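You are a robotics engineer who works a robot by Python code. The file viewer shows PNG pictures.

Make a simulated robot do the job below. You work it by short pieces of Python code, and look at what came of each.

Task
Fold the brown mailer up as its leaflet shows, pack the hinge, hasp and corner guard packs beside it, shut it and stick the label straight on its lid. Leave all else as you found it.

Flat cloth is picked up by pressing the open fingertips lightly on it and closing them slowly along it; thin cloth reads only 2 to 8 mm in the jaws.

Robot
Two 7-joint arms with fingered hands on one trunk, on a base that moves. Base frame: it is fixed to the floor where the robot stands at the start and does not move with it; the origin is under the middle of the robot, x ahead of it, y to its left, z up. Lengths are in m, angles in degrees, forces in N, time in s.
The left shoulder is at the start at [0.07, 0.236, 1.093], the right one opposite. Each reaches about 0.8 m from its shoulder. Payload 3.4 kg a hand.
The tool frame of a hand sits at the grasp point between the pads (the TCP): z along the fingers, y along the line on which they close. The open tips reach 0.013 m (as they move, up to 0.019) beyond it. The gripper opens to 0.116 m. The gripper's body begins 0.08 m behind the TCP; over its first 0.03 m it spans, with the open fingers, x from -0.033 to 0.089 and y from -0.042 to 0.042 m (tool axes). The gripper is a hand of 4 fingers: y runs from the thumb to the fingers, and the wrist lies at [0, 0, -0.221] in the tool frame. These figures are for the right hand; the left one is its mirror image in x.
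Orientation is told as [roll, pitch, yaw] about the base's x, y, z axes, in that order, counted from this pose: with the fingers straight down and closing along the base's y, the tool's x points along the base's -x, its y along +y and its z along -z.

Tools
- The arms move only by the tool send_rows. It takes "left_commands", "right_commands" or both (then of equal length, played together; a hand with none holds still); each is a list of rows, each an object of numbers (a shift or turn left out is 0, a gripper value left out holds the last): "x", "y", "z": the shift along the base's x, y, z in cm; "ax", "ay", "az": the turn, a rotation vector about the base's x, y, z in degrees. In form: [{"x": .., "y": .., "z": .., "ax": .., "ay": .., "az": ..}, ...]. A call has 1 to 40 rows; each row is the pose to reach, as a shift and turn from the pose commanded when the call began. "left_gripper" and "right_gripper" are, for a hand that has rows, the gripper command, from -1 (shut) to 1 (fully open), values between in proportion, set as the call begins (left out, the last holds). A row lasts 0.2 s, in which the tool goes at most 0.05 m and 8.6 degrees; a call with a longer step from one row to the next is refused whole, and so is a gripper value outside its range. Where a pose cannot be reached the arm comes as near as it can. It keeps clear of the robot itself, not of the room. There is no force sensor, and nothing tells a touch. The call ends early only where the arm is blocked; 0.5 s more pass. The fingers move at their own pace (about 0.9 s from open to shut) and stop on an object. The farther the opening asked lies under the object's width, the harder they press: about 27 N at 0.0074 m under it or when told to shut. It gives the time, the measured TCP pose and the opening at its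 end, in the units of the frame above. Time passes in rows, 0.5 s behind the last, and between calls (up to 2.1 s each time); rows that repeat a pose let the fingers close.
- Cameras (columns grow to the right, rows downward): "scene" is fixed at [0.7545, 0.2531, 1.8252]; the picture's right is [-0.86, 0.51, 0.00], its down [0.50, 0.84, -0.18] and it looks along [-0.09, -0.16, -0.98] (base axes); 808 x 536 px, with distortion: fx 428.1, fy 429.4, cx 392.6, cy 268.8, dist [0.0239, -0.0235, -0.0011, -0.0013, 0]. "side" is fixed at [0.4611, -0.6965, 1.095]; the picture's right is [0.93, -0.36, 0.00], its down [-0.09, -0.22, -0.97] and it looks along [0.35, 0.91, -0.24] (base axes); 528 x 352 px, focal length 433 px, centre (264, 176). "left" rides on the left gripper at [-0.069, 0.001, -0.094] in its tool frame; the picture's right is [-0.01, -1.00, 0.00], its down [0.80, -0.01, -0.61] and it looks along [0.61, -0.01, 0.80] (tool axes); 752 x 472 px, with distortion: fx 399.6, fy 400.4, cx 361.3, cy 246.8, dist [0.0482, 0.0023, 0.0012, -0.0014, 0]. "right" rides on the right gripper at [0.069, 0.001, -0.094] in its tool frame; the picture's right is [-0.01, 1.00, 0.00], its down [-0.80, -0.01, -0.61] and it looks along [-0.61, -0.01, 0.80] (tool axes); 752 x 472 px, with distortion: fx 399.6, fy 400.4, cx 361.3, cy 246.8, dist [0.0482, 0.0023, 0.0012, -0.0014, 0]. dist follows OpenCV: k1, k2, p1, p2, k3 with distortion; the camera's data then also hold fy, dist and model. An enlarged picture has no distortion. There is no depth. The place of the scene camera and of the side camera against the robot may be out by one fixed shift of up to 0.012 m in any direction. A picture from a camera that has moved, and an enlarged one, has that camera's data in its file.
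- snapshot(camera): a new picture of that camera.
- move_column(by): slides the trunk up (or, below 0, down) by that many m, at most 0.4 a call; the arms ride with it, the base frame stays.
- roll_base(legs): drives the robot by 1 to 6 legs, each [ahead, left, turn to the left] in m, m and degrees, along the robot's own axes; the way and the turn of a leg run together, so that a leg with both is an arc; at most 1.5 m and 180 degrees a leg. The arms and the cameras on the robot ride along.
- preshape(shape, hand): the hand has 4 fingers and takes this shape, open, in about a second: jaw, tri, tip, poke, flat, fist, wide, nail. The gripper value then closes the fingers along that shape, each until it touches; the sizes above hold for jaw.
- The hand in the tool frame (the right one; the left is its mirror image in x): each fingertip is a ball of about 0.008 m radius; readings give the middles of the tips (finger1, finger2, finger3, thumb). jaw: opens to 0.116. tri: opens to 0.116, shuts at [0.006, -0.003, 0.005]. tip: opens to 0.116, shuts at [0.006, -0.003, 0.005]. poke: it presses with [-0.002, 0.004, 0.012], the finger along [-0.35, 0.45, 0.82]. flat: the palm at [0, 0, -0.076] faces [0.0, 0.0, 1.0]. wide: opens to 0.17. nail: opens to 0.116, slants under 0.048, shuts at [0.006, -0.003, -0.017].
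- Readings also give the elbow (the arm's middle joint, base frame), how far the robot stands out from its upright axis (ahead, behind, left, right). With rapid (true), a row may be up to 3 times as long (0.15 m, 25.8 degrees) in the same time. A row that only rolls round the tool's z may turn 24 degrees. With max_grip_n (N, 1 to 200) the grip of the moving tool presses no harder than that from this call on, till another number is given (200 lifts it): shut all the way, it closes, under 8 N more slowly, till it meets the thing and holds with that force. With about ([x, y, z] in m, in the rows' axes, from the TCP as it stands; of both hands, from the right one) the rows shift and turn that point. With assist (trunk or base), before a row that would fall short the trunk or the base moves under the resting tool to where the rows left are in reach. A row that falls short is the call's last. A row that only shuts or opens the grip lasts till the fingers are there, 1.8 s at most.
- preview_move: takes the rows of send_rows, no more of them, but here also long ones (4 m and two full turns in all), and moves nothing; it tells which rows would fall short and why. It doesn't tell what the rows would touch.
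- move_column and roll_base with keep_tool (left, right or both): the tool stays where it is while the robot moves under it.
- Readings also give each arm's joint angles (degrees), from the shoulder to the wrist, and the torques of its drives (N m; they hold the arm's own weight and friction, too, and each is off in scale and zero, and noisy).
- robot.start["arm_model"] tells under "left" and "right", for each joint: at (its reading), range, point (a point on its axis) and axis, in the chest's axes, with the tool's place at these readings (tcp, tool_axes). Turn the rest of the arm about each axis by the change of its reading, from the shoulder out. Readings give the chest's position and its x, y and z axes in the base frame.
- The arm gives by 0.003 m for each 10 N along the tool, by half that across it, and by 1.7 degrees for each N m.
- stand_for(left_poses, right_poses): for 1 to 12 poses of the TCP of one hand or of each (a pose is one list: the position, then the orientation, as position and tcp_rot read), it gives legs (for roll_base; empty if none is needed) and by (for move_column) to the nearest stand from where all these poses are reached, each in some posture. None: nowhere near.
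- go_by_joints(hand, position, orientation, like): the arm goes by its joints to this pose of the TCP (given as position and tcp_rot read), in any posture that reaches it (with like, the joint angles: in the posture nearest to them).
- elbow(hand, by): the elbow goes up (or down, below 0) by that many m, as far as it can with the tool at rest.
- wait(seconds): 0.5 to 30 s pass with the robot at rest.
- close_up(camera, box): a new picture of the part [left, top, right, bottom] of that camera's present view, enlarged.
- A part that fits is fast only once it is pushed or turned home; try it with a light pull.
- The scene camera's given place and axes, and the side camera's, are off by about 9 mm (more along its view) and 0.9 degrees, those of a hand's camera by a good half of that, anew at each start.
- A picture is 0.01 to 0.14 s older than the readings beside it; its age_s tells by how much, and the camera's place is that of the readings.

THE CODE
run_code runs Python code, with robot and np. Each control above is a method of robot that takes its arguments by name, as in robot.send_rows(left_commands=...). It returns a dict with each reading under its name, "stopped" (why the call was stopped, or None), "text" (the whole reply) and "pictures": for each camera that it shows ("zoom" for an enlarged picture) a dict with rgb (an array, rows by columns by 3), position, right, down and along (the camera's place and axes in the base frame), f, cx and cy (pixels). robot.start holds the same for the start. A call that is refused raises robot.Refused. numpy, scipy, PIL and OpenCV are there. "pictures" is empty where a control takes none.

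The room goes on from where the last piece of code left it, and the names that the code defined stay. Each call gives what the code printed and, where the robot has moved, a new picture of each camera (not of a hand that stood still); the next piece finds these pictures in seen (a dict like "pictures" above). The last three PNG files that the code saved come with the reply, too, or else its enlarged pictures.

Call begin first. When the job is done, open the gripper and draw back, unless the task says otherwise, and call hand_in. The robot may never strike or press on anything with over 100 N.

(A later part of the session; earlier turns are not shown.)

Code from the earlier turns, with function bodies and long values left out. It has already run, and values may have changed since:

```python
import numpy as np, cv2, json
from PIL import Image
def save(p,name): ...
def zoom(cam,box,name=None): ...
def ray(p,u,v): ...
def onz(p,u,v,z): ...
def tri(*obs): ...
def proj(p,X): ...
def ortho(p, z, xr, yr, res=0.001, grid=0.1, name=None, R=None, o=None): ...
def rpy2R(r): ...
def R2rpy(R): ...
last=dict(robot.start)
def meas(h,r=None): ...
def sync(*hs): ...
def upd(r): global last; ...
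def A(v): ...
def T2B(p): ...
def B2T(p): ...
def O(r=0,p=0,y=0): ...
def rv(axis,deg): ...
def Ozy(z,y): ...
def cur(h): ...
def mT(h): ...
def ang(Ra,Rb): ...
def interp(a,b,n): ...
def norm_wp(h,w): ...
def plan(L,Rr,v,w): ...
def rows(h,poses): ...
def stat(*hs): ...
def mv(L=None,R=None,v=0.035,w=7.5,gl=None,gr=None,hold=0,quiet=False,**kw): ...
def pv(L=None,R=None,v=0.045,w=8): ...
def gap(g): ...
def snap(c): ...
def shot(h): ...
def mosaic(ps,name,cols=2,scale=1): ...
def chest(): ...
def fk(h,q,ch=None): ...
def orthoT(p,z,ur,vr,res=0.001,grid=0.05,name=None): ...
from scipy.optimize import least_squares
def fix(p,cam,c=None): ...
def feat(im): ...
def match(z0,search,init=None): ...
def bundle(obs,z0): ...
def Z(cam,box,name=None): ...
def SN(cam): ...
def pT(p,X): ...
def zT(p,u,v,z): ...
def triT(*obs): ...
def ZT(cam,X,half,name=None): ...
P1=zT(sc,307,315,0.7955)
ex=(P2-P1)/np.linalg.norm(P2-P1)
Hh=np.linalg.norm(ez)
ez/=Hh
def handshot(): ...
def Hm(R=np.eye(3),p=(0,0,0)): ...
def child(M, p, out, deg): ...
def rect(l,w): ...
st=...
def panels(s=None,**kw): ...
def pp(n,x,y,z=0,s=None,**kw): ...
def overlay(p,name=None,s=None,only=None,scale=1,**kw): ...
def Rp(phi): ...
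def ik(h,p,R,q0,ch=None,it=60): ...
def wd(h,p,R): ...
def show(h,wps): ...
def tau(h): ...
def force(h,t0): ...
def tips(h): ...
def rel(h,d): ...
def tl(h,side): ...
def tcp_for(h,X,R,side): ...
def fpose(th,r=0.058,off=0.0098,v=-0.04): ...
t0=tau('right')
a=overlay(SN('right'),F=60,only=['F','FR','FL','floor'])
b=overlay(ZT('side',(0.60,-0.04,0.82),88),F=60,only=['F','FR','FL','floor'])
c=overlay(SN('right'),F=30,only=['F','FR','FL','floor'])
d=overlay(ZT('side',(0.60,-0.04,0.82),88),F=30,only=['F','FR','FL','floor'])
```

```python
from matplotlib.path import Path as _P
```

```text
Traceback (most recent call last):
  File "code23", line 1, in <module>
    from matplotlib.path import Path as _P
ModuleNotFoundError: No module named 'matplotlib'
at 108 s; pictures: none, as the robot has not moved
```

```python
from scipy.ndimage import map_coordinates, gaussian_filter
def inpoly(poly,Q):
    poly=A(poly);x,y=Q[:,0],Q[:,1];ins=np.zeros(len(Q),bool)
    for (x1,y1),(x2,y2) in zip(poly,np.roll(poly,-1,0)):
        if y1!=y2: ins^=((y1>y)!=(y2>y))&(x<(x2-x1)*(y-y1)/(y2-y1)+x1)
    return ins
def cut_edges(n,poly):
    E=list(zip(poly,poly[1:]+poly[:1]));out=[]
    for a,b in E:
        if n=='floor': continue
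        if a[0]==0 and b[0]==0: continue
        if n=='F' and abs(a[1])>0.11 and a[1]==b[1]: continue
        if n=='B' : continue
        if n=='lid': continue
        if n in('SL','SR','RL','RR') and a[0]==b[0]: continue
        out.append((A(a),A(b)))
    if n=='floor':
        for sg in (1,-1):
            for x0,x1 in ((-0.0562,-0.0243),(0.0246,0.0563)):
                out+=[(A((x0,sg*0.1113)),A((x1,sg*0.1113)))]
    return out
def samples(step=0.005,creases=()):
    S_={}
    for n,(M,poly) in panels().items():
        L=[];E=cut_edges(n,poly)
        if n in creases: E=[(A(a),A(b)) for a,b in zip(poly,poly[1:]+poly[:1])]
        for a,b in E:
            l=np.linalg.norm(b-a);k=max(1,int(l/step));t=(b-a)/l;nn=A([-t[1],t[0]])
            if l<0.006: continue
            if n=='floor': nn=A([0,-np.sign(a[1])])
            elif not inpoly(poly,((a+b)/2+nn*0.001)[None])[0]: nn=-nn
            for i in range(k): L.append([*(a+(b-a)*(i+.5)/k),*t,*nn])
        if L: S_[n]=A(L)
    return S_
def visible(P,cam,X,skip):
    vis=np.ones(len(X),bool)
    for n,(M,poly) in P.items():
        if n==skip: continue
        c=(cam-M[:3,3])@M[:3,:3];x=(X-M[:3,3])@M[:3,:3]
        with np.errstate(all='ignore'): t=c[2]/(c[2]-x[:,2])
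        hit=c+(x-c)*t[:,None];d=np.linalg.norm(x-hit,axis=1)
        vis&=~((t>0)&(t<1)&(d>0.003)&inpoly(poly,np.nan_to_num(hit[:,:2])))
    return vis
def fit(ps,keys,search=(0.008,0.005,0.003,0.002),s=None,creases=(),only=None,apply=True,prior=None):
    s=dict(s or st);keys=keys.split() if isinstance(keys,str) else keys;SM=samples(creases=creases)
    ims=[gaussian_filter(np.asarray(p['rgb']).astype(np.float32),(0.7,0.7,0)) for p in ps]
    sc_=A([0.001 if k in 'uvz' else 1 for k in keys]);x00=A([s[k] for k in keys])
    for sr in search:
        P=panels(s);obs=[]
        for p,im in zip(ps,ims):
            cam=B2T(p['position']);al=B2T(p['along']);H,W=im.shape[:2]
            for n,L in SM.items():
                if only and n not in only: continue
                M=P[n][0];z=0.0015*np.sign((cam-M[:3,3])@M[:3,2])
                loc=np.c_[L[:,:2],np.full(len(L),z)];X=loc@M[:3,:3].T+M[:3,3];d=X-cam;dist=np.linalg.norm(d,axis=1)
                ok=(d@al>0.6*dist)&visible(P,cam,X,n)&(np.abs(d@M[:3,2])/dist>0.08)
                if not ok.any(): continue
                loc,X,L2,dist=loc[ok],X[ok],L[ok],dist[ok]
                u=pT(p,X);t=pT(p,X+0.001*L2[:,2:4]@M[:3,:2].T)-u;inn=pT(p,X+0.001*L2[:,4:6]@M[:3,:2].T)-u
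                nn=np.c_[-t[:,1],t[:,0]];nn/=np.linalg.norm(nn,axis=1)[:,None]+1e-9;nn*=np.sign((nn*inn).sum(1))[:,None]
                ppm=p['f']/dist
                for i in range(len(u)):
                    k=max(2,int(sr*ppm[i]));o=np.arange(-k-3,k+4);c=u[i]+o[:,None]*nn[i]
                    if c[:,0].min()<1 or c[:,1].min()<1 or c[:,0].max()>W-2 or c[:,1].max()>H-2: continue
                    v=np.stack([map_coordinates(im[...,j],[c[:,1],c[:,0]],order=1) for j in range(3)],1)
                    sm=v.sum(1)+10;ch=(v[:,0]-v[:,2])/sm;f=np.c_[np.log(sm),ch*5]
                    g=np.linalg.norm(f[2:]-f[:-2],axis=1)[2:-2];oo=o[3:-3]
                    card=(ch[6:]>0.16)&(ch[6:]<0.36)&(v[6:,1]<0.85*v[6:,0])&(v[6:,1]>0.55*v[6:,0])
                    smooth=np.linalg.norm(f[6:]-f[5:-1],axis=1)<0.08
                    scv=np.minimum(g,0.35)*card*(0.5+0.5*smooth)*np.exp(-0.5*(oo/(k*0.9))**2)+0.02*g*card
                    pk=np.r_[False,(g[1:-1]>=g[:-2])&(g[1:-1]>=g[2:]),False];scv=scv*pk
                    j=scv.argmax()
                    if scv[j]<0.06: continue
                    den=g[j-1]-2*g[j]+g[j+1];sub=0.5*(g[j-1]-g[j+1])/den if den<0 else 0
                    obs.append((id(p),n,loc[i],u[i]+(oo[j]+sub)*nn[i],nn[i],ppm[i]))
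        G={}
        for o in obs: G.setdefault((o[0],o[1]),[]).append(o)
        G={k:[A([o[j] for o in v]) for j in (2,3,4,5)] for k,v in G.items()};pid={id(p):p for p in ps}
        def f(x):
            P=panels(s,**dict(zip(keys,x*sc_)));out=[]
            for (i,n),(loc,u,nn,ppm) in G.items():
                M=P[n][0];out.append(((pT(pid[i],loc@M[:3,:3].T+M[:3,3])-u)*nn).sum(1)/ppm/0.0007)
            out.append((x-x00/sc_)/15);return np.concatenate(out)
        r=least_squares(f,A([s[k] for k in keys])/sc_,loss='cauchy',max_nfev=15);s.update(zip(keys,r.x*sc_))
    cnt={}
    for (i,n),g in G.items(): cnt[n]=cnt.get(n,0)+len(g[0])
    print('fit',{k:round(float(s[k]),4 if k in 'uvz' else 1) for k in keys},'med mm %.2f'%(np.median(np.abs(r.fun))*0.7),cnt)
    if apply: st.update(s)
    return s
def look(hands=(),c=None,hs=170,hd=125):
    c=A([st['u']+0.05,st['v'],0.84]) if c is None else c
    return [ZT('scene',c,hs),ZT('side',c,hd)]+[SN(h) for h in hands]
def over(ps,name='a.png',**kw):
    ims=[]
    for p in ps:
        im=overlay(p,scale=800/p['rgb'].shape[1],**kw);o=np.zeros((540,800,3),np.uint8);o[:im.shape[0]]=im[:540,:800];ims.append(o)
    mosaic(ims,name)
import time;t_=time.time()
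ps=look(['right','left']);st['F']=27
fit(ps,'u v yaw F');over(ps);print(time.time()-t_)
```

```text
fit {'u': 0.6752, 'v': 0.0217, 'yaw': 0.8, 'F': 26.6} med mm 0.39 {'floor': 53, 'F': 65, 'FR': 52, 'FL': 30, 'BL': 50, 'BR': 67, 'SL': 29, 'RL': 2, 'IL': 67, 'SR': 51, 'RR': 4, 'IR': 101, 'WL': 56, 'WR': 76, 'T': 127}
10.325904369354248
at 108 s; pictures: a.png
```

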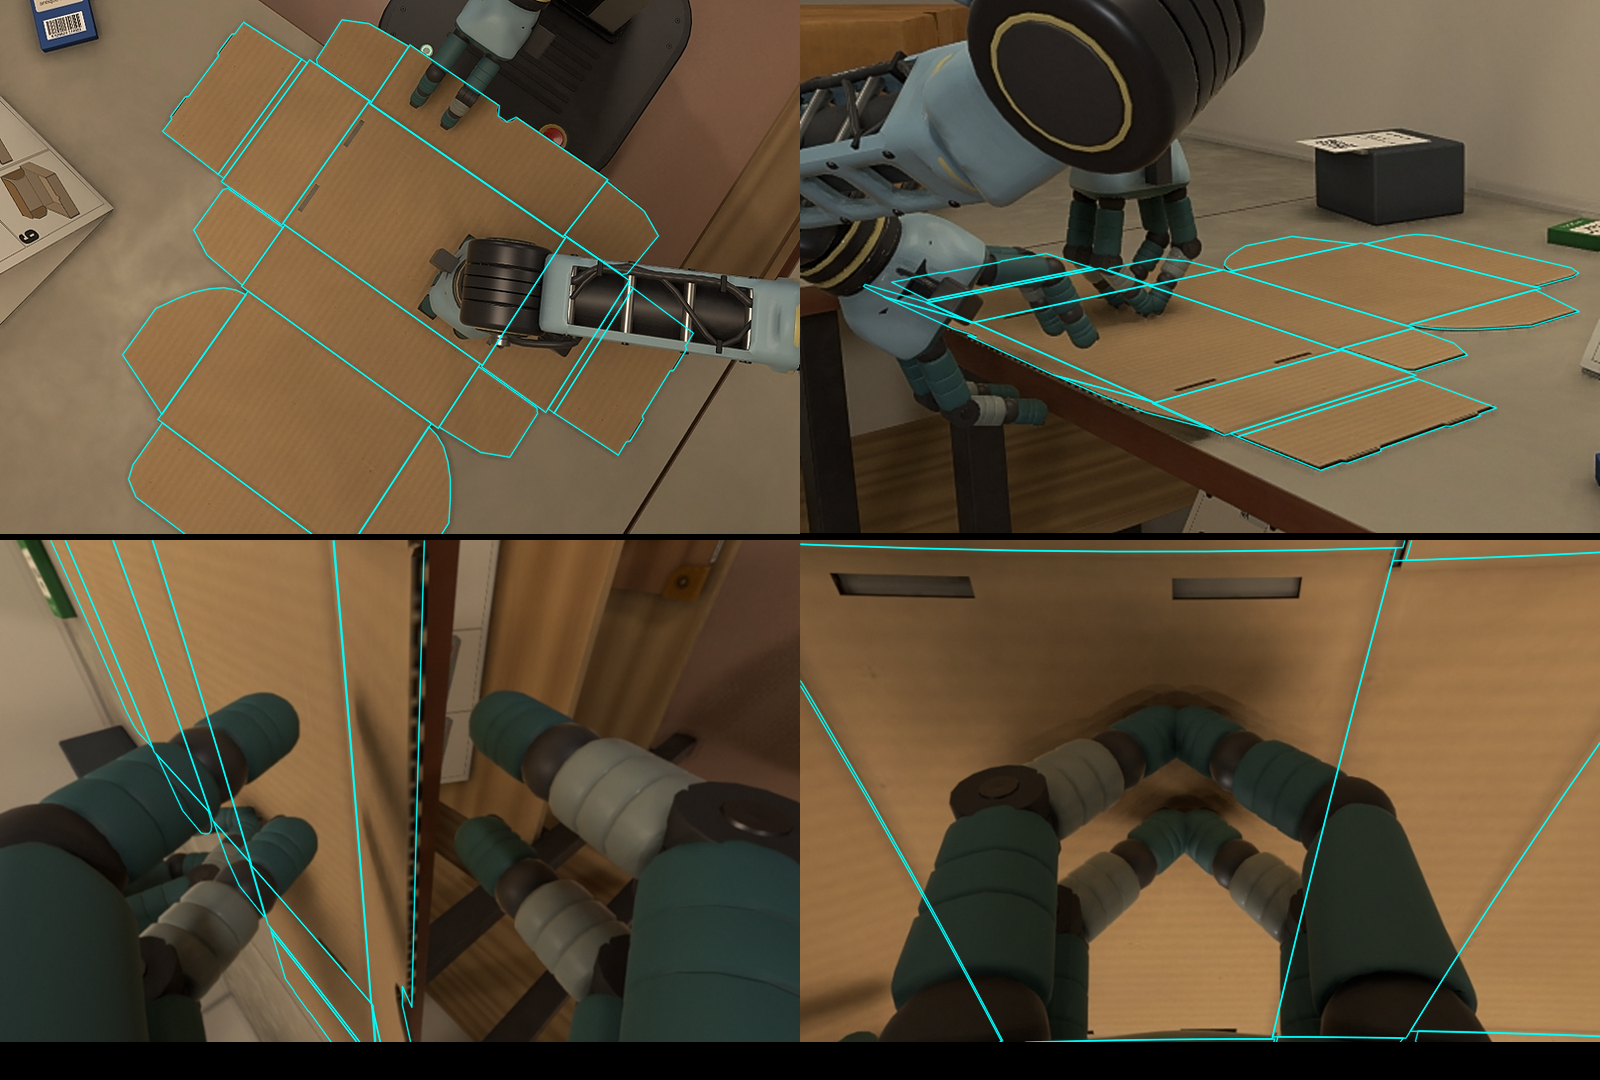

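```python
sc=SN('scene');c0=zT(sc,615,481,1.013);c1=zT(sc,757,447,1.013);c2=zT(sc,650,536,1.013);print(c0,c1,c2)
e1=(c1-c0)[:2]/np.linalg.norm((c1-c0)[:2]);e2=A([e1[1],-e1[0]]);e2*=np.sign(e2@(c2-c0)[:2])
ZTAB=0.7955
def finger_pts(tip):
    s=np.sign(tip[1]) if abs(tip[1])>1e-4 else 1;b=A([0.027,-0.08]);t=A([abs(tip[1]),tip[2]]);d=np.linalg.norm(t-b);l1,l2=0.046,0.052
    a=np.arccos(np.clip((l1*l1+d*d-l2*l2)/(2*l1*d),-1,1));a0=np.arctan2(t[0]-b[0],t[1]-b[1]);k=b+l1*A([np.sin(a0+a),np.cos(a0+a)])
    return [A([tip[0],s*q[0],q[1]]) for q in (b,k,t)]
def hand_spheres(h,g):
    m=1 if h=='right' else -1;out=[]
    tp=g if not np.isscalar(g) else [(m*x,s*(g/2+0.008),0.005) for x,s in ((.019,1),(-.019,1),(-.019,-1),(.019,-1))]
    for i,t in enumerate(tp):
        b,k,t=finger_pts(A(t))
        for a in np.linspace(0,1,6): out.append((*(b+(k-b)*a),0.0115,'prox%d'%i))
        for a in np.linspace(0.15,0.85,6): out.append((*(k+(t-k)*a),0.009,'mid%d'%i))
        out.append((*t,0.0085,'tip%d'%i));d=(t-k)/np.linalg.norm(t-k);n=A([0,d[2],-d[1]]);n*=np.sign(n[1]*k[1])
        out.append((*(t+d*0.009+n*0.0065),0.0025,'nail%d'%i))
    for x in (-.015,.015):
        for y in (-.024,0,.024):
            for z in (-.096,-.112): out.append((x,y,z,0.02,'palm'))
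    for z in (-.13,-.15,-.17,-.19): out.append((0,0,z,0.035,'neck'))
    out+=[(0,0,-.221,0.058,'wrist'),(m*.075,0,-.10,0.02,'cam'),(m*.05,0,-.11,0.014,'cam')]
    return A([o[:3] for o in out]),A([o[3] for o in out]),[o[4] for o in out]
def dpoly(M,poly,X):
    x=(X-M[:3,3])@M[:3,:3];poly=A(poly);d=np.full(len(X),9.)
    for a,b in zip(poly,np.roll(poly,-1,0)):
        t=np.clip((x[:,:2]-a)@(b-a)/((b-a)@(b-a)),0,1);d=np.minimum(d,np.linalg.norm(x[:,:2]-a-t[:,None]*(b-a),axis=1))
    d[inpoly(poly,x[:,:2])]=0
    return np.hypot(d,x[:,2])
def dbox(X,lo,hi): return np.linalg.norm(np.maximum(np.maximum(A(lo)-X,X-A(hi)),0),axis=1)
Ml=Hm(np.stack([ex,ez,np.cross(ex,ez)],1),P1)
def world_d(X):
    D={'table':np.minimum(dbox(X,(0.58,-0.75,0.76),(1.22,0.34,ZTAB)),dbox(X,(-1,0.34,0.76),(1.22,1,ZTAB))),'wall':1.22-X[:,0]}
    Y=np.c_[(X-c0)[:,:2]@e1,(X-c0)[:,:2]@e2,X[:,2]];D['carton']=dbox(Y,(0,0,0.79),(0.32,0.4,1.015))
    D['leaflet']=dpoly(Ml,[(0,0),(0.42,0),(0.42,Hh),(0,Hh)],X)
    D['disp']=dbox(X,(1.01,0.16,0.79),(1.19,0.30,0.875))
    return D
def body(h,p,R,g,q=None):
    C,r,nm=hand_spheres(h,g);X=C@R.T+A(p)
    if q is not None:
        pts=fk(h,q)[2]
        for a in np.linspace(0.15,1,7): X=np.vstack([X,pts[5]+(pts[3]-pts[5])*a]);r=np.r_[r,0.042 if a<0.9 else 0.06];nm=nm+['fore']
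    return X,r,nm
def clear(h,p,R,g,q=None,thr=0.006,other=None,card=True,**kw):
    X,r,nm=body(h,p,R,g,q);D=world_d(X)
    if card:
        for n,(M,poly) in panels(**kw).items(): D[n]=dpoly(M,poly,X)-0.0015
    if other is not None:
        Y,r2,_=other;D['other']=(np.linalg.norm(X[:,None]-Y[None],axis=2)-r2[None]).min(1)
    out=[]
    for n,d in D.items():
        d=d-r;i=d.argmin()
        if d[i]<(thr if n not in('carton','leaflet','other','disp','wall') else 0.035): out.append('%s-%s:%.0f'%(nm[i],n,d[i]*1000))
    return out
def check(h,wps,g,states=None,other=None,q=None,thr=0.006):
    q=A(last[h+'_joint angles'] if q is None else q);prev=fk(h,q)[:2]
    for i,(p,R) in enumerate(norm_wp(h,wps)):
        for a in interp(prev,(p,R),5): q,e=ik(h,a[0],a[1],q)
        prev=(p,R);print(i,p.round(3),'d',wd(h,p,R),q.round(0).astype(int),'IKERR %.3f'%e if e>0.002 else '',clear(h,p,R,g,q,thr,other,**(states[i] if states else {})))
    return q
def nowbody(h): return body(h,*mT(h),last[h+'_fingertips'],last[h+'_joint angles'])
for h in ('left','right'): print(clear(h,*mT(h),last[h+'_fingertips'],last[h+'_joint angles'],thr=0.02))
for h,c in (('left','side'),):
    p=ZT('side',(0.62,0.0,0.85),80);im=cv2.resize(p['rgb'],None,fx=2,fy=2)
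    for hh in ('left','right'):
        X,r,nm=nowbody(hh)
        for x,rr in zip(X,r):
            if np.linalg.norm(x-mT(hh)[0])<0.23:
                u=pT(p,x)[0]*2;cv2.circle(im,(int(u[0]),int(u[1])),int(2*rr*p['f']/((T2B(x)-p['position'])@p['along'])),(255,255,0),1)
    Image.fromarray(im).save('a.png')
```

```text
[0.7416 0.4133 1.013 ] [0.5432 0.5951 1.013 ] [0.7824 0.5086 1.013 ]
['nail0-table:3', 'nail0-floor:-0']
['tip1-F:16']
at 108 s; pictures: a.png
```

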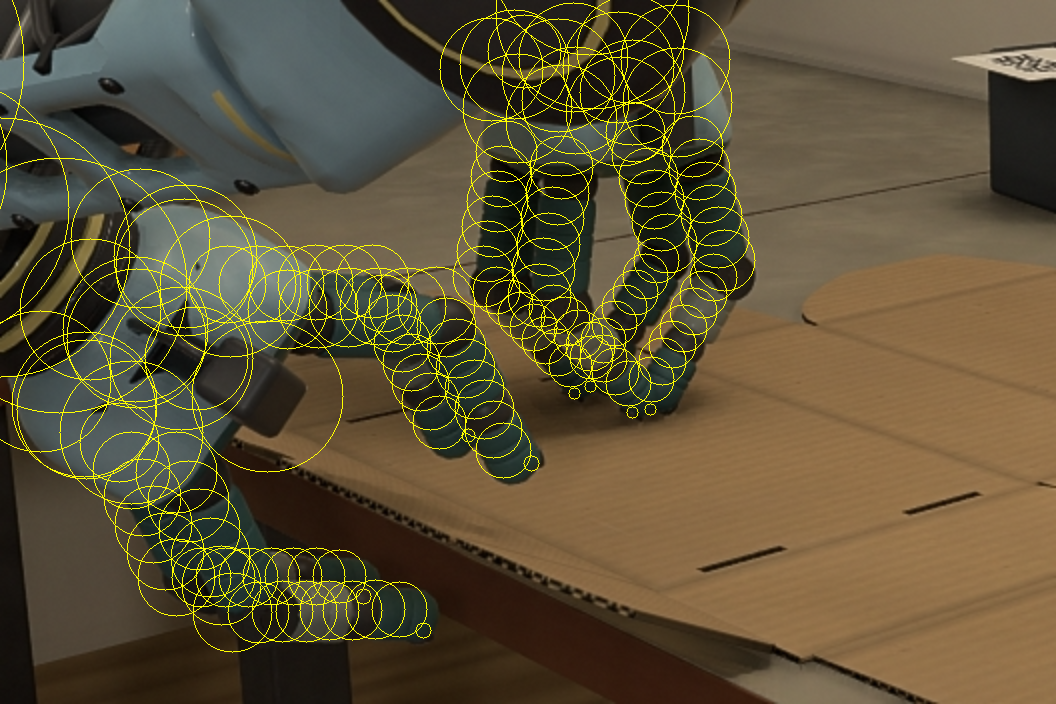

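```python
mv(L=[rel('left',(0,0,0.03)),((0.72,0.22,0.95),O(0,0,120))],quiet=True)
def cage(th,phi=35,r=0.060,v=-0.02):
    R=Rp(phi);X=pp('F',r,0,0,F=th);X[1]=v
    return (X-R@A([0,0,0.005]),R)
mv(R=cage(26),v=0.01,quiet=True);mv(gr=gap(0.008),hold=3)
t0=tau('right')
mv(R=[cage(t,25) for t in (20,14,8,2)],v=0.005,w=3,hold=2);print(force('right',t0).round(1))
ps=look(['left'],hs=200);s=dict(st)
best=None
import copy
s.update(pitch=-10,z=0.7972+0.0757*np.sin(np.radians(10)),F=12,B=-3)
s=fit(ps,'u v z yaw pitch F B lid',s=s,search=(0.02,0.012,0.006,0.003),apply=False);over(ps,s=s)
```

```text
right p [ 0.542  -0.0212  0.8248] rpy [-54.9   0.   90. ] err mm [ 0.5 -1.2 -1.6] deg 0.1 gap 0.0094 q [35.6, 23.1, -115.0, 112.4, -27.6, -98.7, -68.4]
right p [ 0.5373 -0.0206  0.8016] rpy [-65.4  -0.2  89.9] err mm [ 2.2 -0.6  0.2] deg 0.5 gap 0.0075 q [28.9, 19.3, -117.3, 99.5, -41.2, -99.3, -63.2]
[3.2 0.5 1.6]
fit {'u': 0.6739, 'v': 0.022, 'z': 0.7991, 'yaw': 0.8, 'pitch': -0.5, 'F': 0.6, 'B': -0.9, 'lid': -0.1} med mm 0.44 {'floor': 57, 'F': 76, 'FR': 87, 'FL': 48, 'BL': 88, 'BR': 76, 'SL': 67, 'RL': 5, 'IL': 68, 'SR': 73, 'RR': 3, 'IR': 114, 'WL': 91, 'WR': 107, 'T': 114}
at 117 s; pictures: scene, right, left, side, a.png
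```

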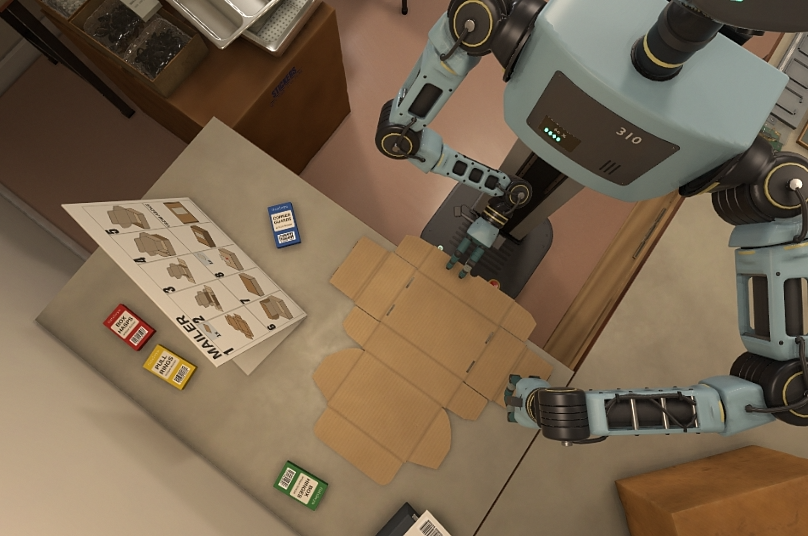

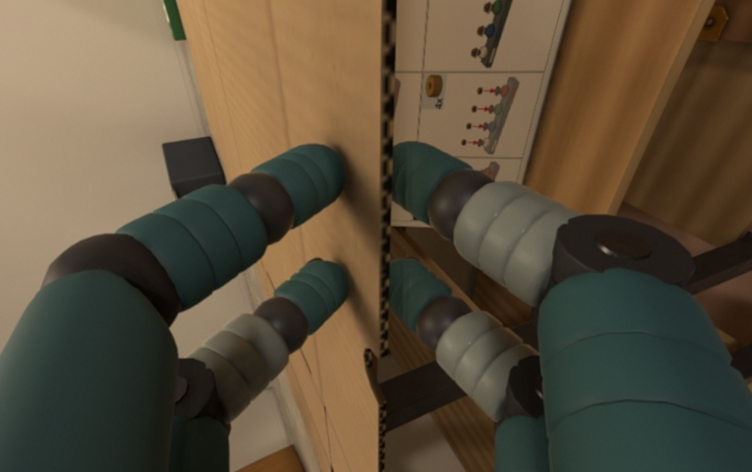

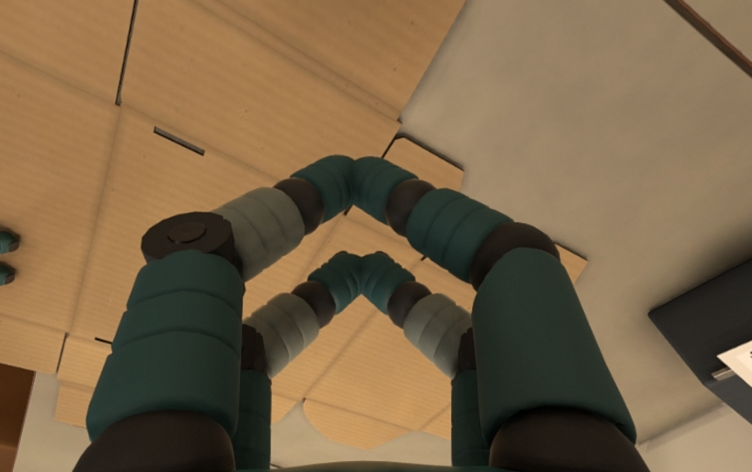

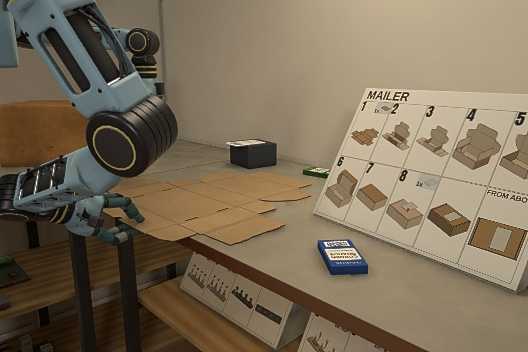

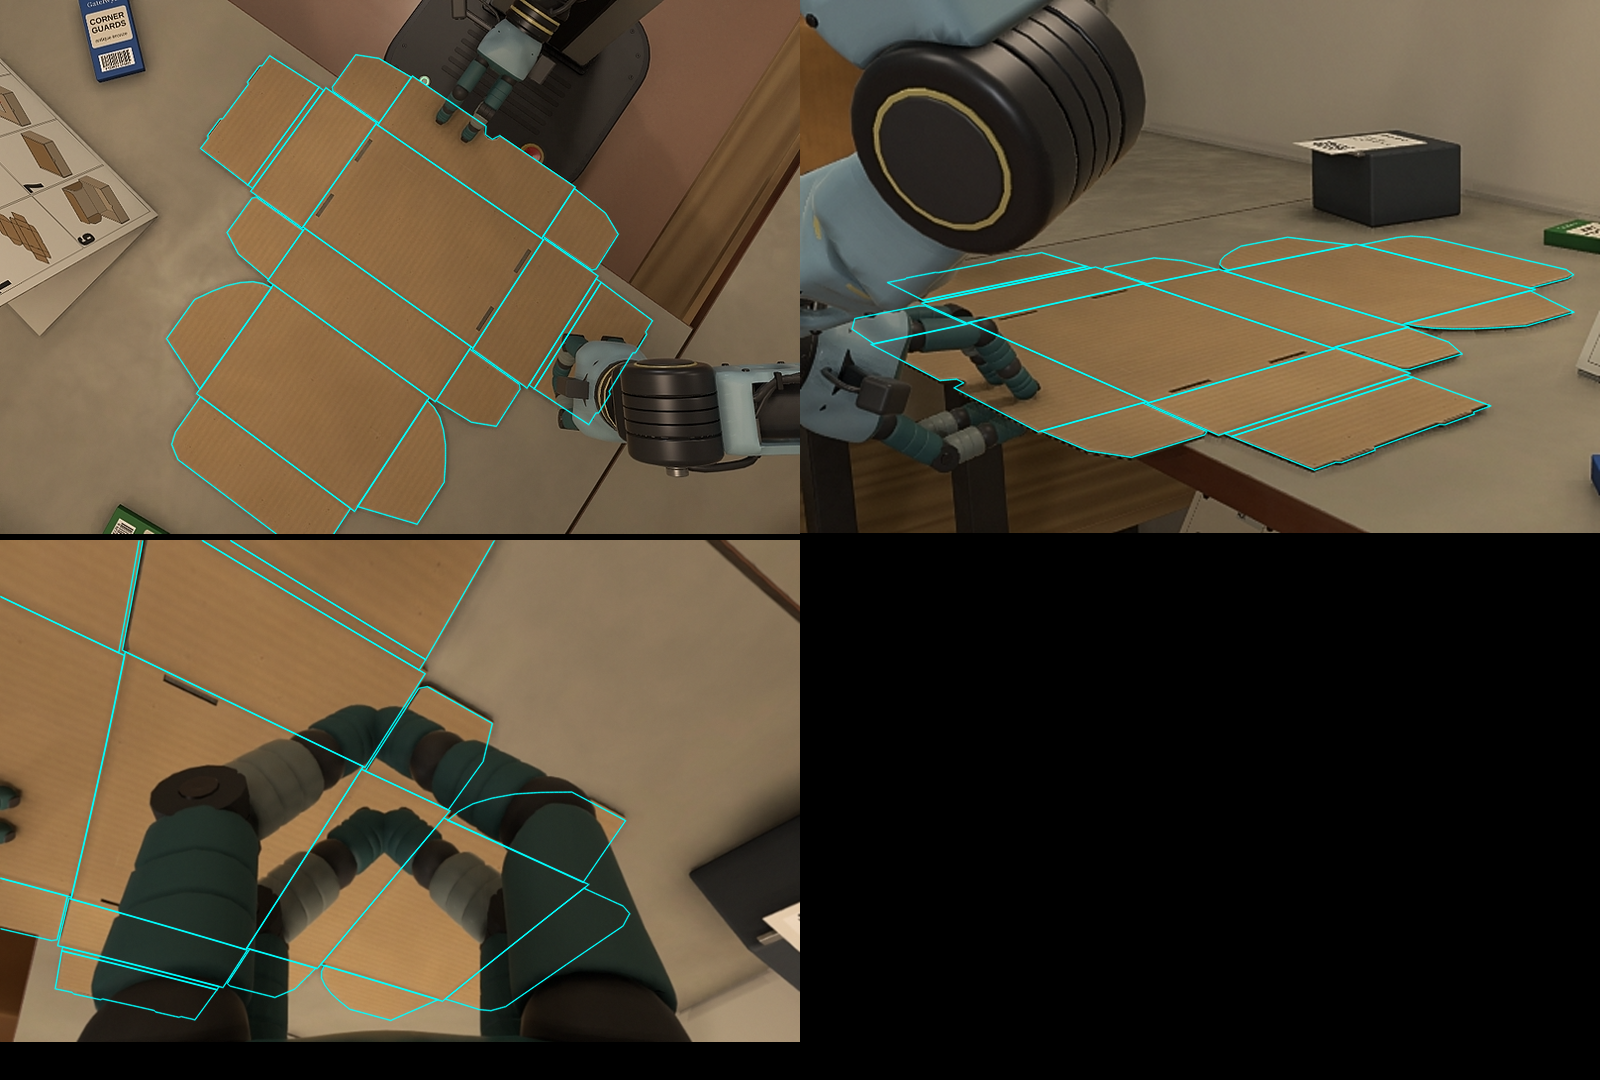

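```python
st.update(u=0.6739,v=0.022,yaw=0.8)
mv(R=[cage(t,25) for t in (-3,-8)],v=0.005,w=3,hold=2,quiet=True)
ps=look(['left'],hs=200);s=dict(st);s.update(F=-8,pitch=-1,z=0.80)
s=fit(ps,'u v z yaw pitch F B lid',s=s,search=(0.01,0.006,0.003),apply=False);over(ps[:2],'b.png',s=s)
mv(R=[cage(t,30) for t in (0,10,20)],v=0.006,w=3,quiet=True);mv(gr=gap(0.04),hold=5)
ps=look(['left','right'],hs=200);st['F']=22
fit(ps,'u v yaw F',search=(0.012,0.006,0.003));over(ps)
```

```text
fit {'u': 0.6721, 'v': 0.0208, 'z': 0.8075, 'yaw': 0.6, 'pitch': -2.3, 'F': -14.5, 'B': -8.4, 'lid': 10.7} med mm 0.50 {'floor': 35, 'F': 81, 'FR': 72, 'FL': 48, 'BL': 38, 'BR': 38, 'SL': 54, 'RL': 1, 'IL': 30, 'SR': 61, 'RR': 4, 'IR': 80, 'WR': 26, 'T': 31, 'WL': 1}
right p [ 0.5376 -0.0206  0.8193] rpy [-60.   -0.1  89.9] err mm [ 0.1 -0.6 -0.9] deg 0.1 gap 0.0388 q [30.9, 22.4, -114.6, 108.0, -36.1, -98.8, -68.0]
fit {'u': 0.6758, 'v': 0.022, 'yaw': 0.8, 'F': 15.1} med mm 0.57 {'floor': 57, 'F': 48, 'FR': 65, 'FL': 56, 'BL': 87, 'BR': 79, 'SL': 73, 'RL': 5, 'IL': 69, 'SR': 75, 'RR': 6, 'IR': 122, 'WL': 105, 'WR': 113, 'T': 111}
at 122 s; pictures: scene, right, side, b.png, a.png
```

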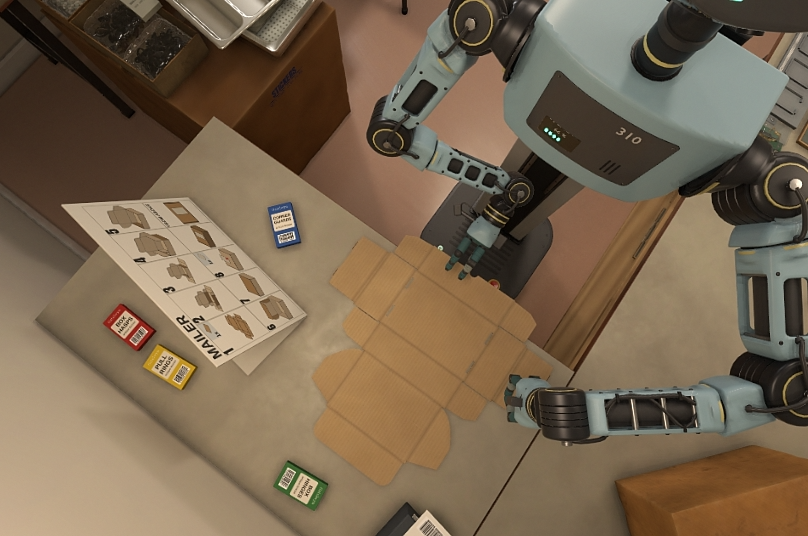

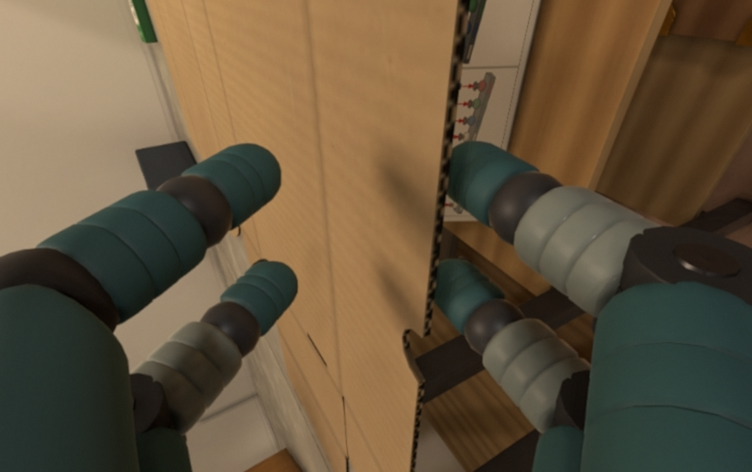

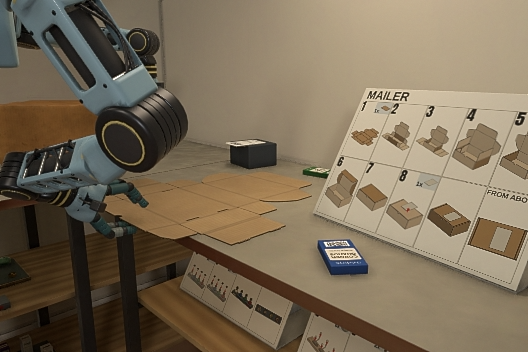

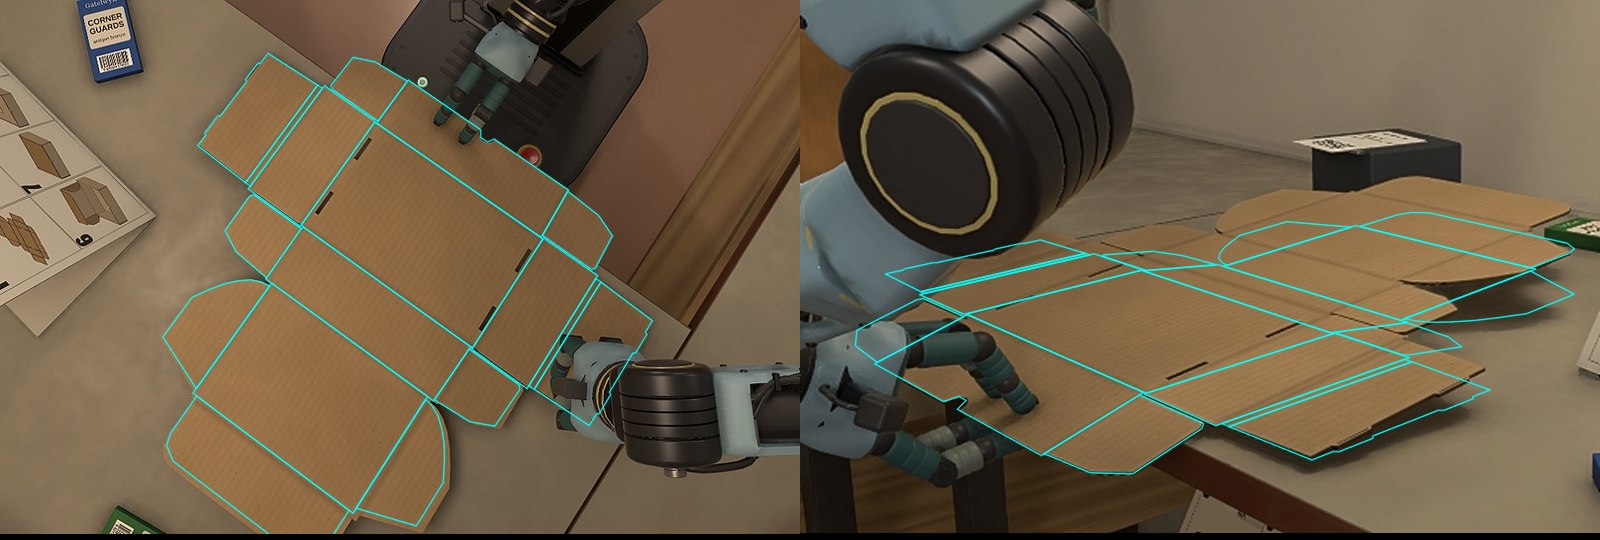

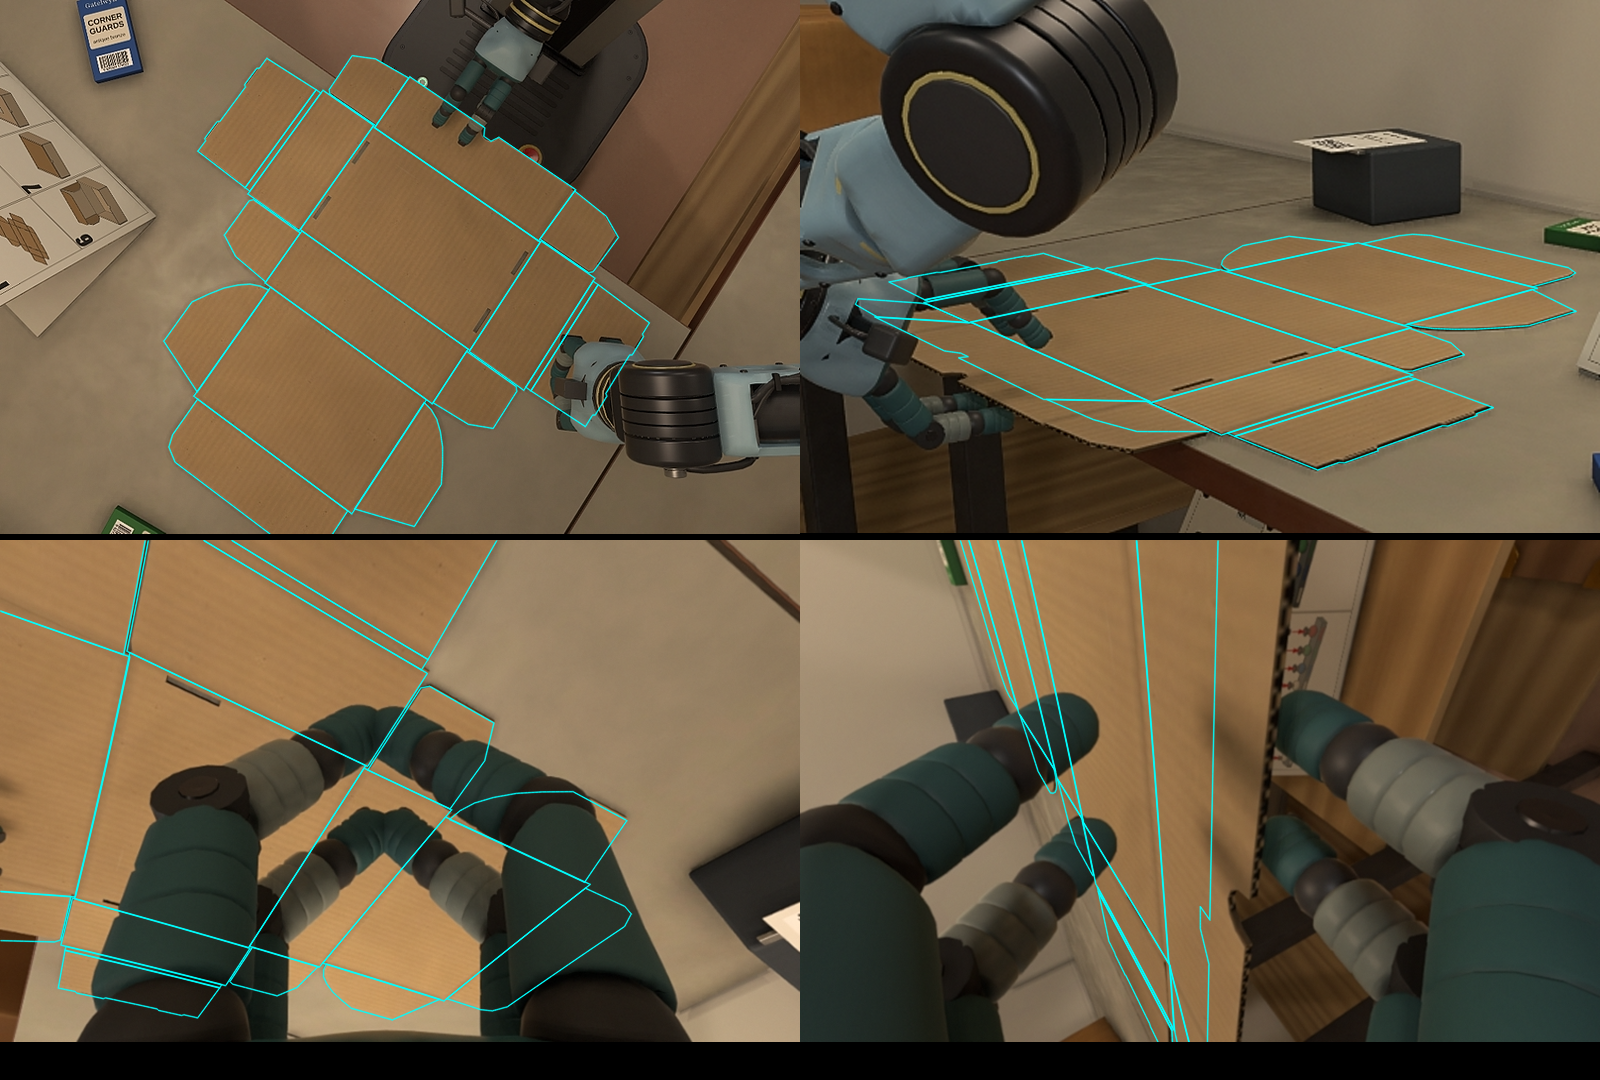

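```python
st['F']=3;fit(ps,'u v yaw F',search=(0.008,0.005,0.003))
mv(R=cage(3,35),v=0.006,quiet=True)
r=upd(robot.roll_base(legs=[[0.04,0,0]],keep_tool='right'));sync();stat();print(B2T(list(last['robot x, y, heading'][:2])+[0]),last['chest position'])
mv(R=cage(3,33),v=0.006,quiet=True);mv(gr=gap(0.008),hold=3,quiet=True)
mv(R=[cage(t,28) for t in (0,-3,-6,-9,-11)],v=0.004,w=3,hold=2)
ps=look(['left'],hs=200);s=dict(st);s.update(F=-3,pitch=-11,z=0.815,B=-3,lid=-2,u=0.672)
s=fit(ps,'u v z yaw pitch F B lid',s=s,search=(0.015,0.01,0.006,0.003),apply=False);over(ps,s=s)
```

```text
fit {'u': 0.6756, 'v': 0.0219, 'yaw': 0.8, 'F': 4.2} med mm 0.56 {'floor': 57, 'F': 110, 'FR': 92, 'FL': 59, 'BL': 88, 'BR': 79, 'SL': 73, 'RL': 5, 'IL': 70, 'SR': 75, 'RR': 6, 'IR': 122, 'WL': 102, 'WR': 113, 'T': 111}
left p [0.7555 0.2199 0.9515] rpy [ -0.3  -0.  120.1] err mm [0. 0. 0.] deg 0.0 gap 0.0 q [75.1, 47.2, -86.4, 98.6, 78.6, -84.3, -98.3]
right p [ 0.5337 -0.0219  0.802 ] rpy [-55.1  -0.1  89.9] err mm [0. 0. 0.] deg 0.0 gap 0.0391 q [26.6, 22.0, -115.7, 108.4, -35.6, -100.0, -67.5]
[0.2739 0.0153 0.    ] [0.2435, 0.1273, 1.2607]
right p [ 0.5375 -0.0184  0.7938] rpy [-63.4  -0.2  89.9] err mm [1.  1.6 5.7] deg 1.4 gap 0.0119 q [22.2, 19.7, -115.5, 99.4, -45.5, -99.8, -64.7]
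fit {'u': 0.6743, 'v': 0.0215, 'z': 0.8022, 'yaw': 0.9, 'pitch': 0.0, 'F': -11.1, 'B': -2.7, 'lid': 17.9} med mm 0.55 {'floor': 54, 'F': 72, 'FR': 81, 'FL': 36, 'BL': 75, 'BR': 55, 'SL': 64, 'RL': 4, 'IL': 51, 'SR': 76, 'RR': 6, 'IR': 126, 'WL': 17, 'WR': 53, 'T': 16}
at 129 s; pictures: scene, right, left, side, a.png
```

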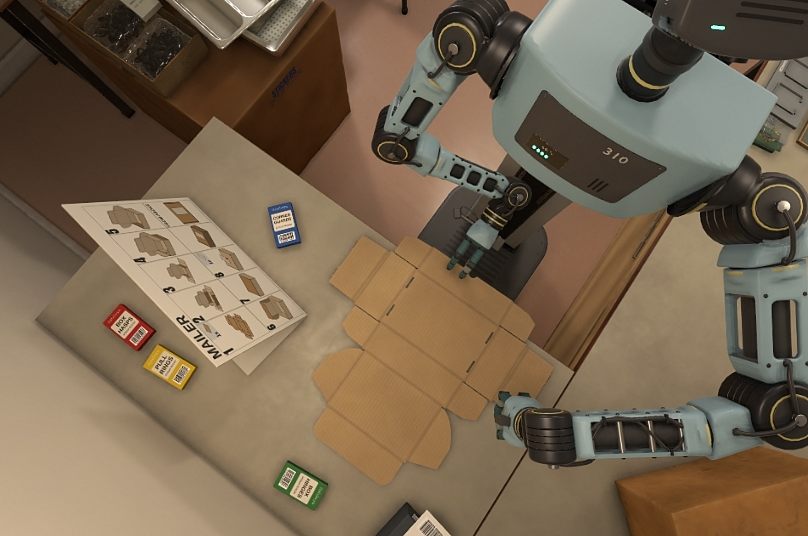

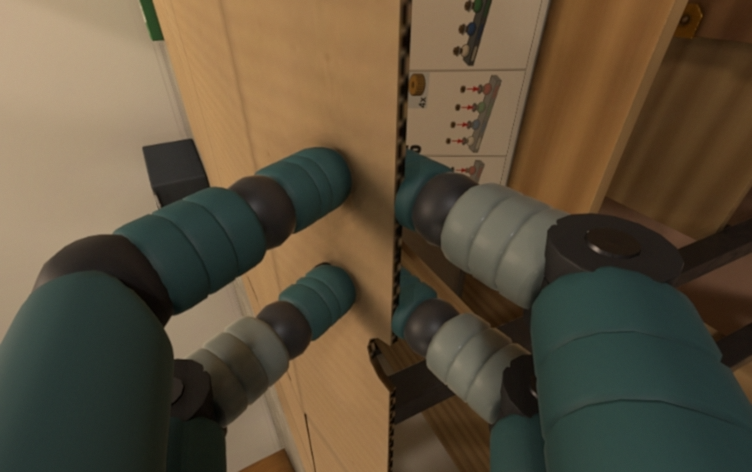

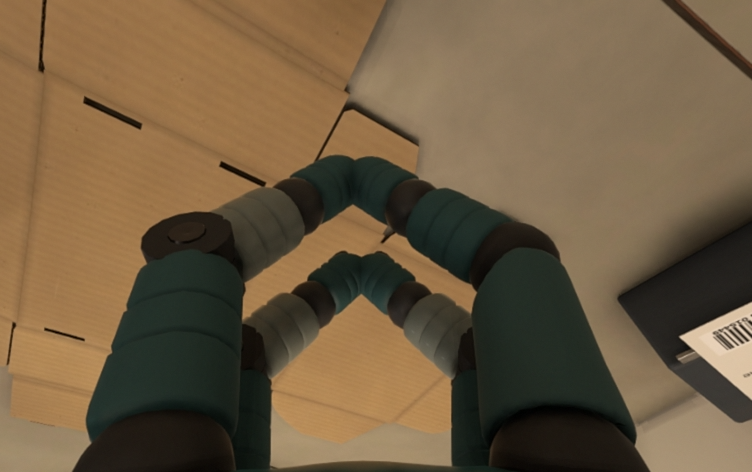

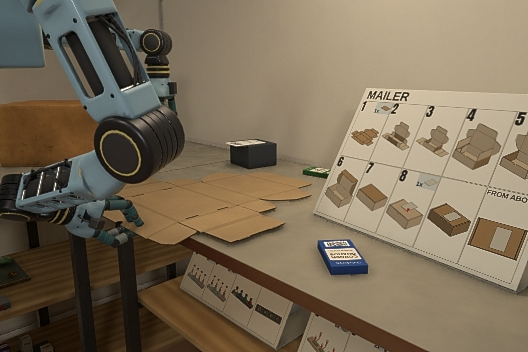

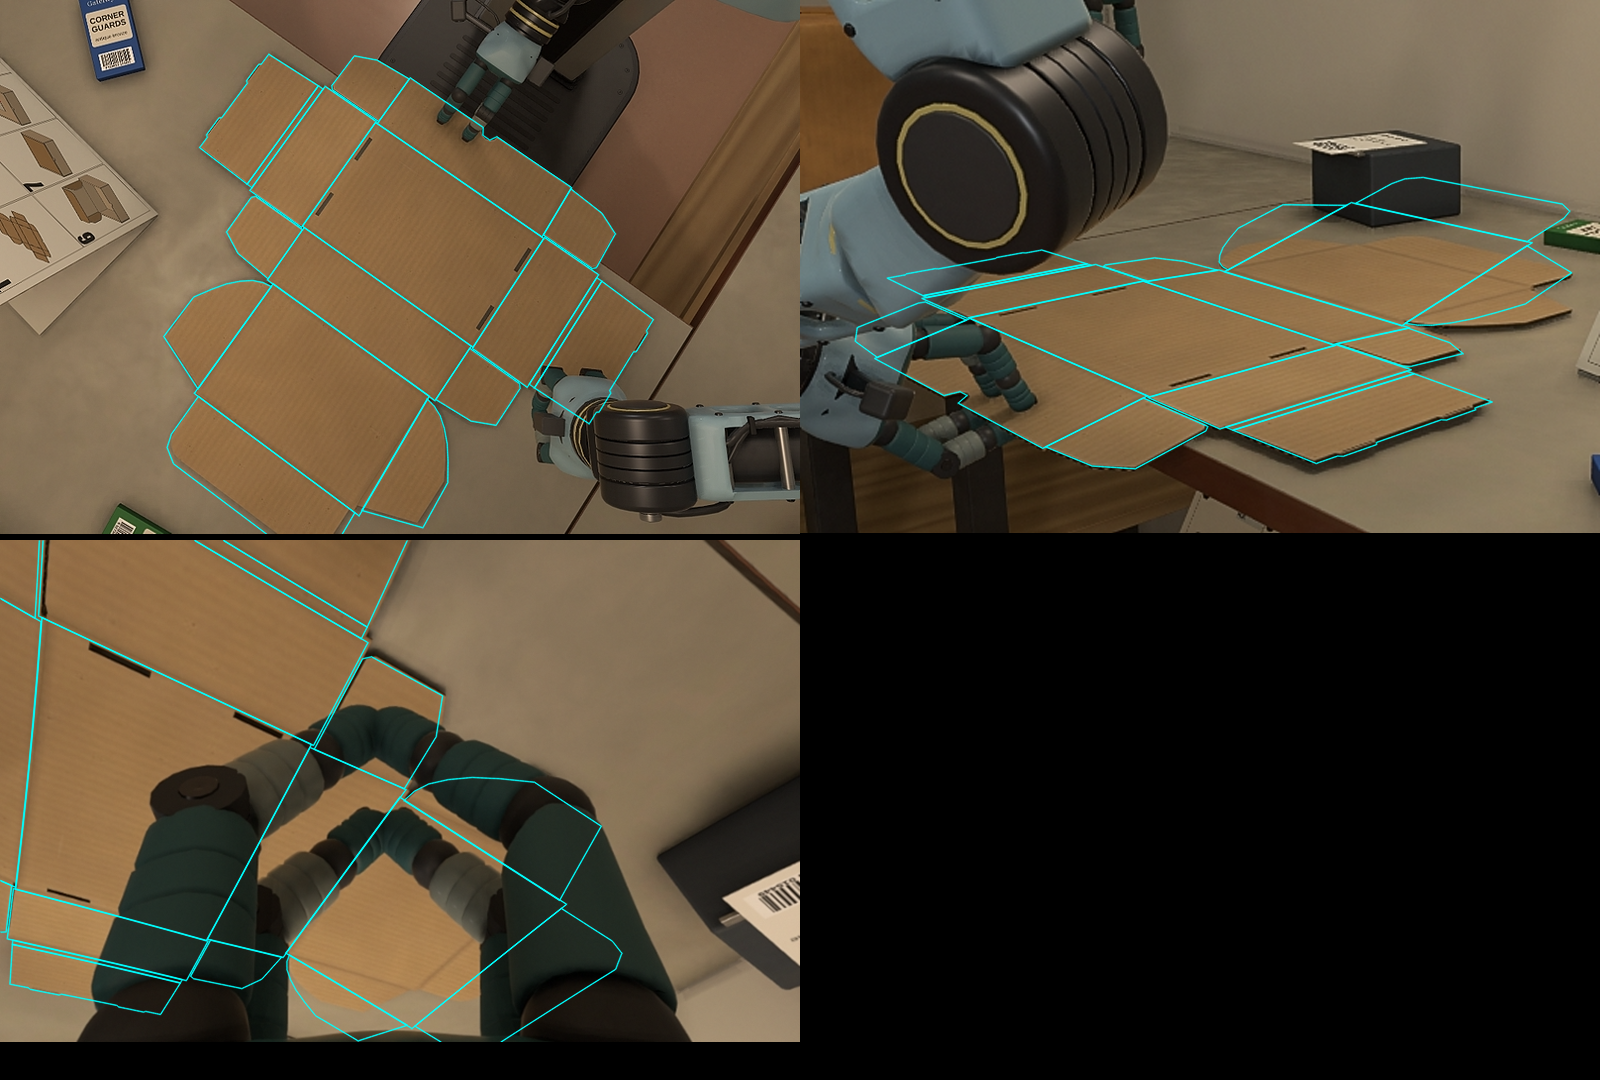

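```python
mv(R=cage(-4,28),gr=gap(0.04),v=0.004,hold=4)
ps=look(['left','right'],hs=200);st['F']=-3
fit(ps,'u v yaw F',search=(0.012,0.006,0.003));over(ps)
```

```text
right p [ 0.5363 -0.0177  0.7962] rpy [-62.1   0.1  89.9] err mm [0.7 2.3 0.8] deg 0.2 gap 0.0408 q [22.4, 20.3, -115.2, 101.1, -44.7, -99.9, -65.8]
fit {'u': 0.6747, 'v': 0.0217, 'yaw': 0.8, 'F': -0.0} med mm 0.42 {'floor': 71, 'F': 106, 'FR': 81, 'FL': 48, 'BL': 92, 'BR': 67, 'SL': 77, 'RL': 4, 'IL': 52, 'SR': 71, 'RR': 4, 'IR': 113, 'WL': 81, 'WR': 91, 'T': 111}
at 131 s; pictures: scene, right, side, a.png
```

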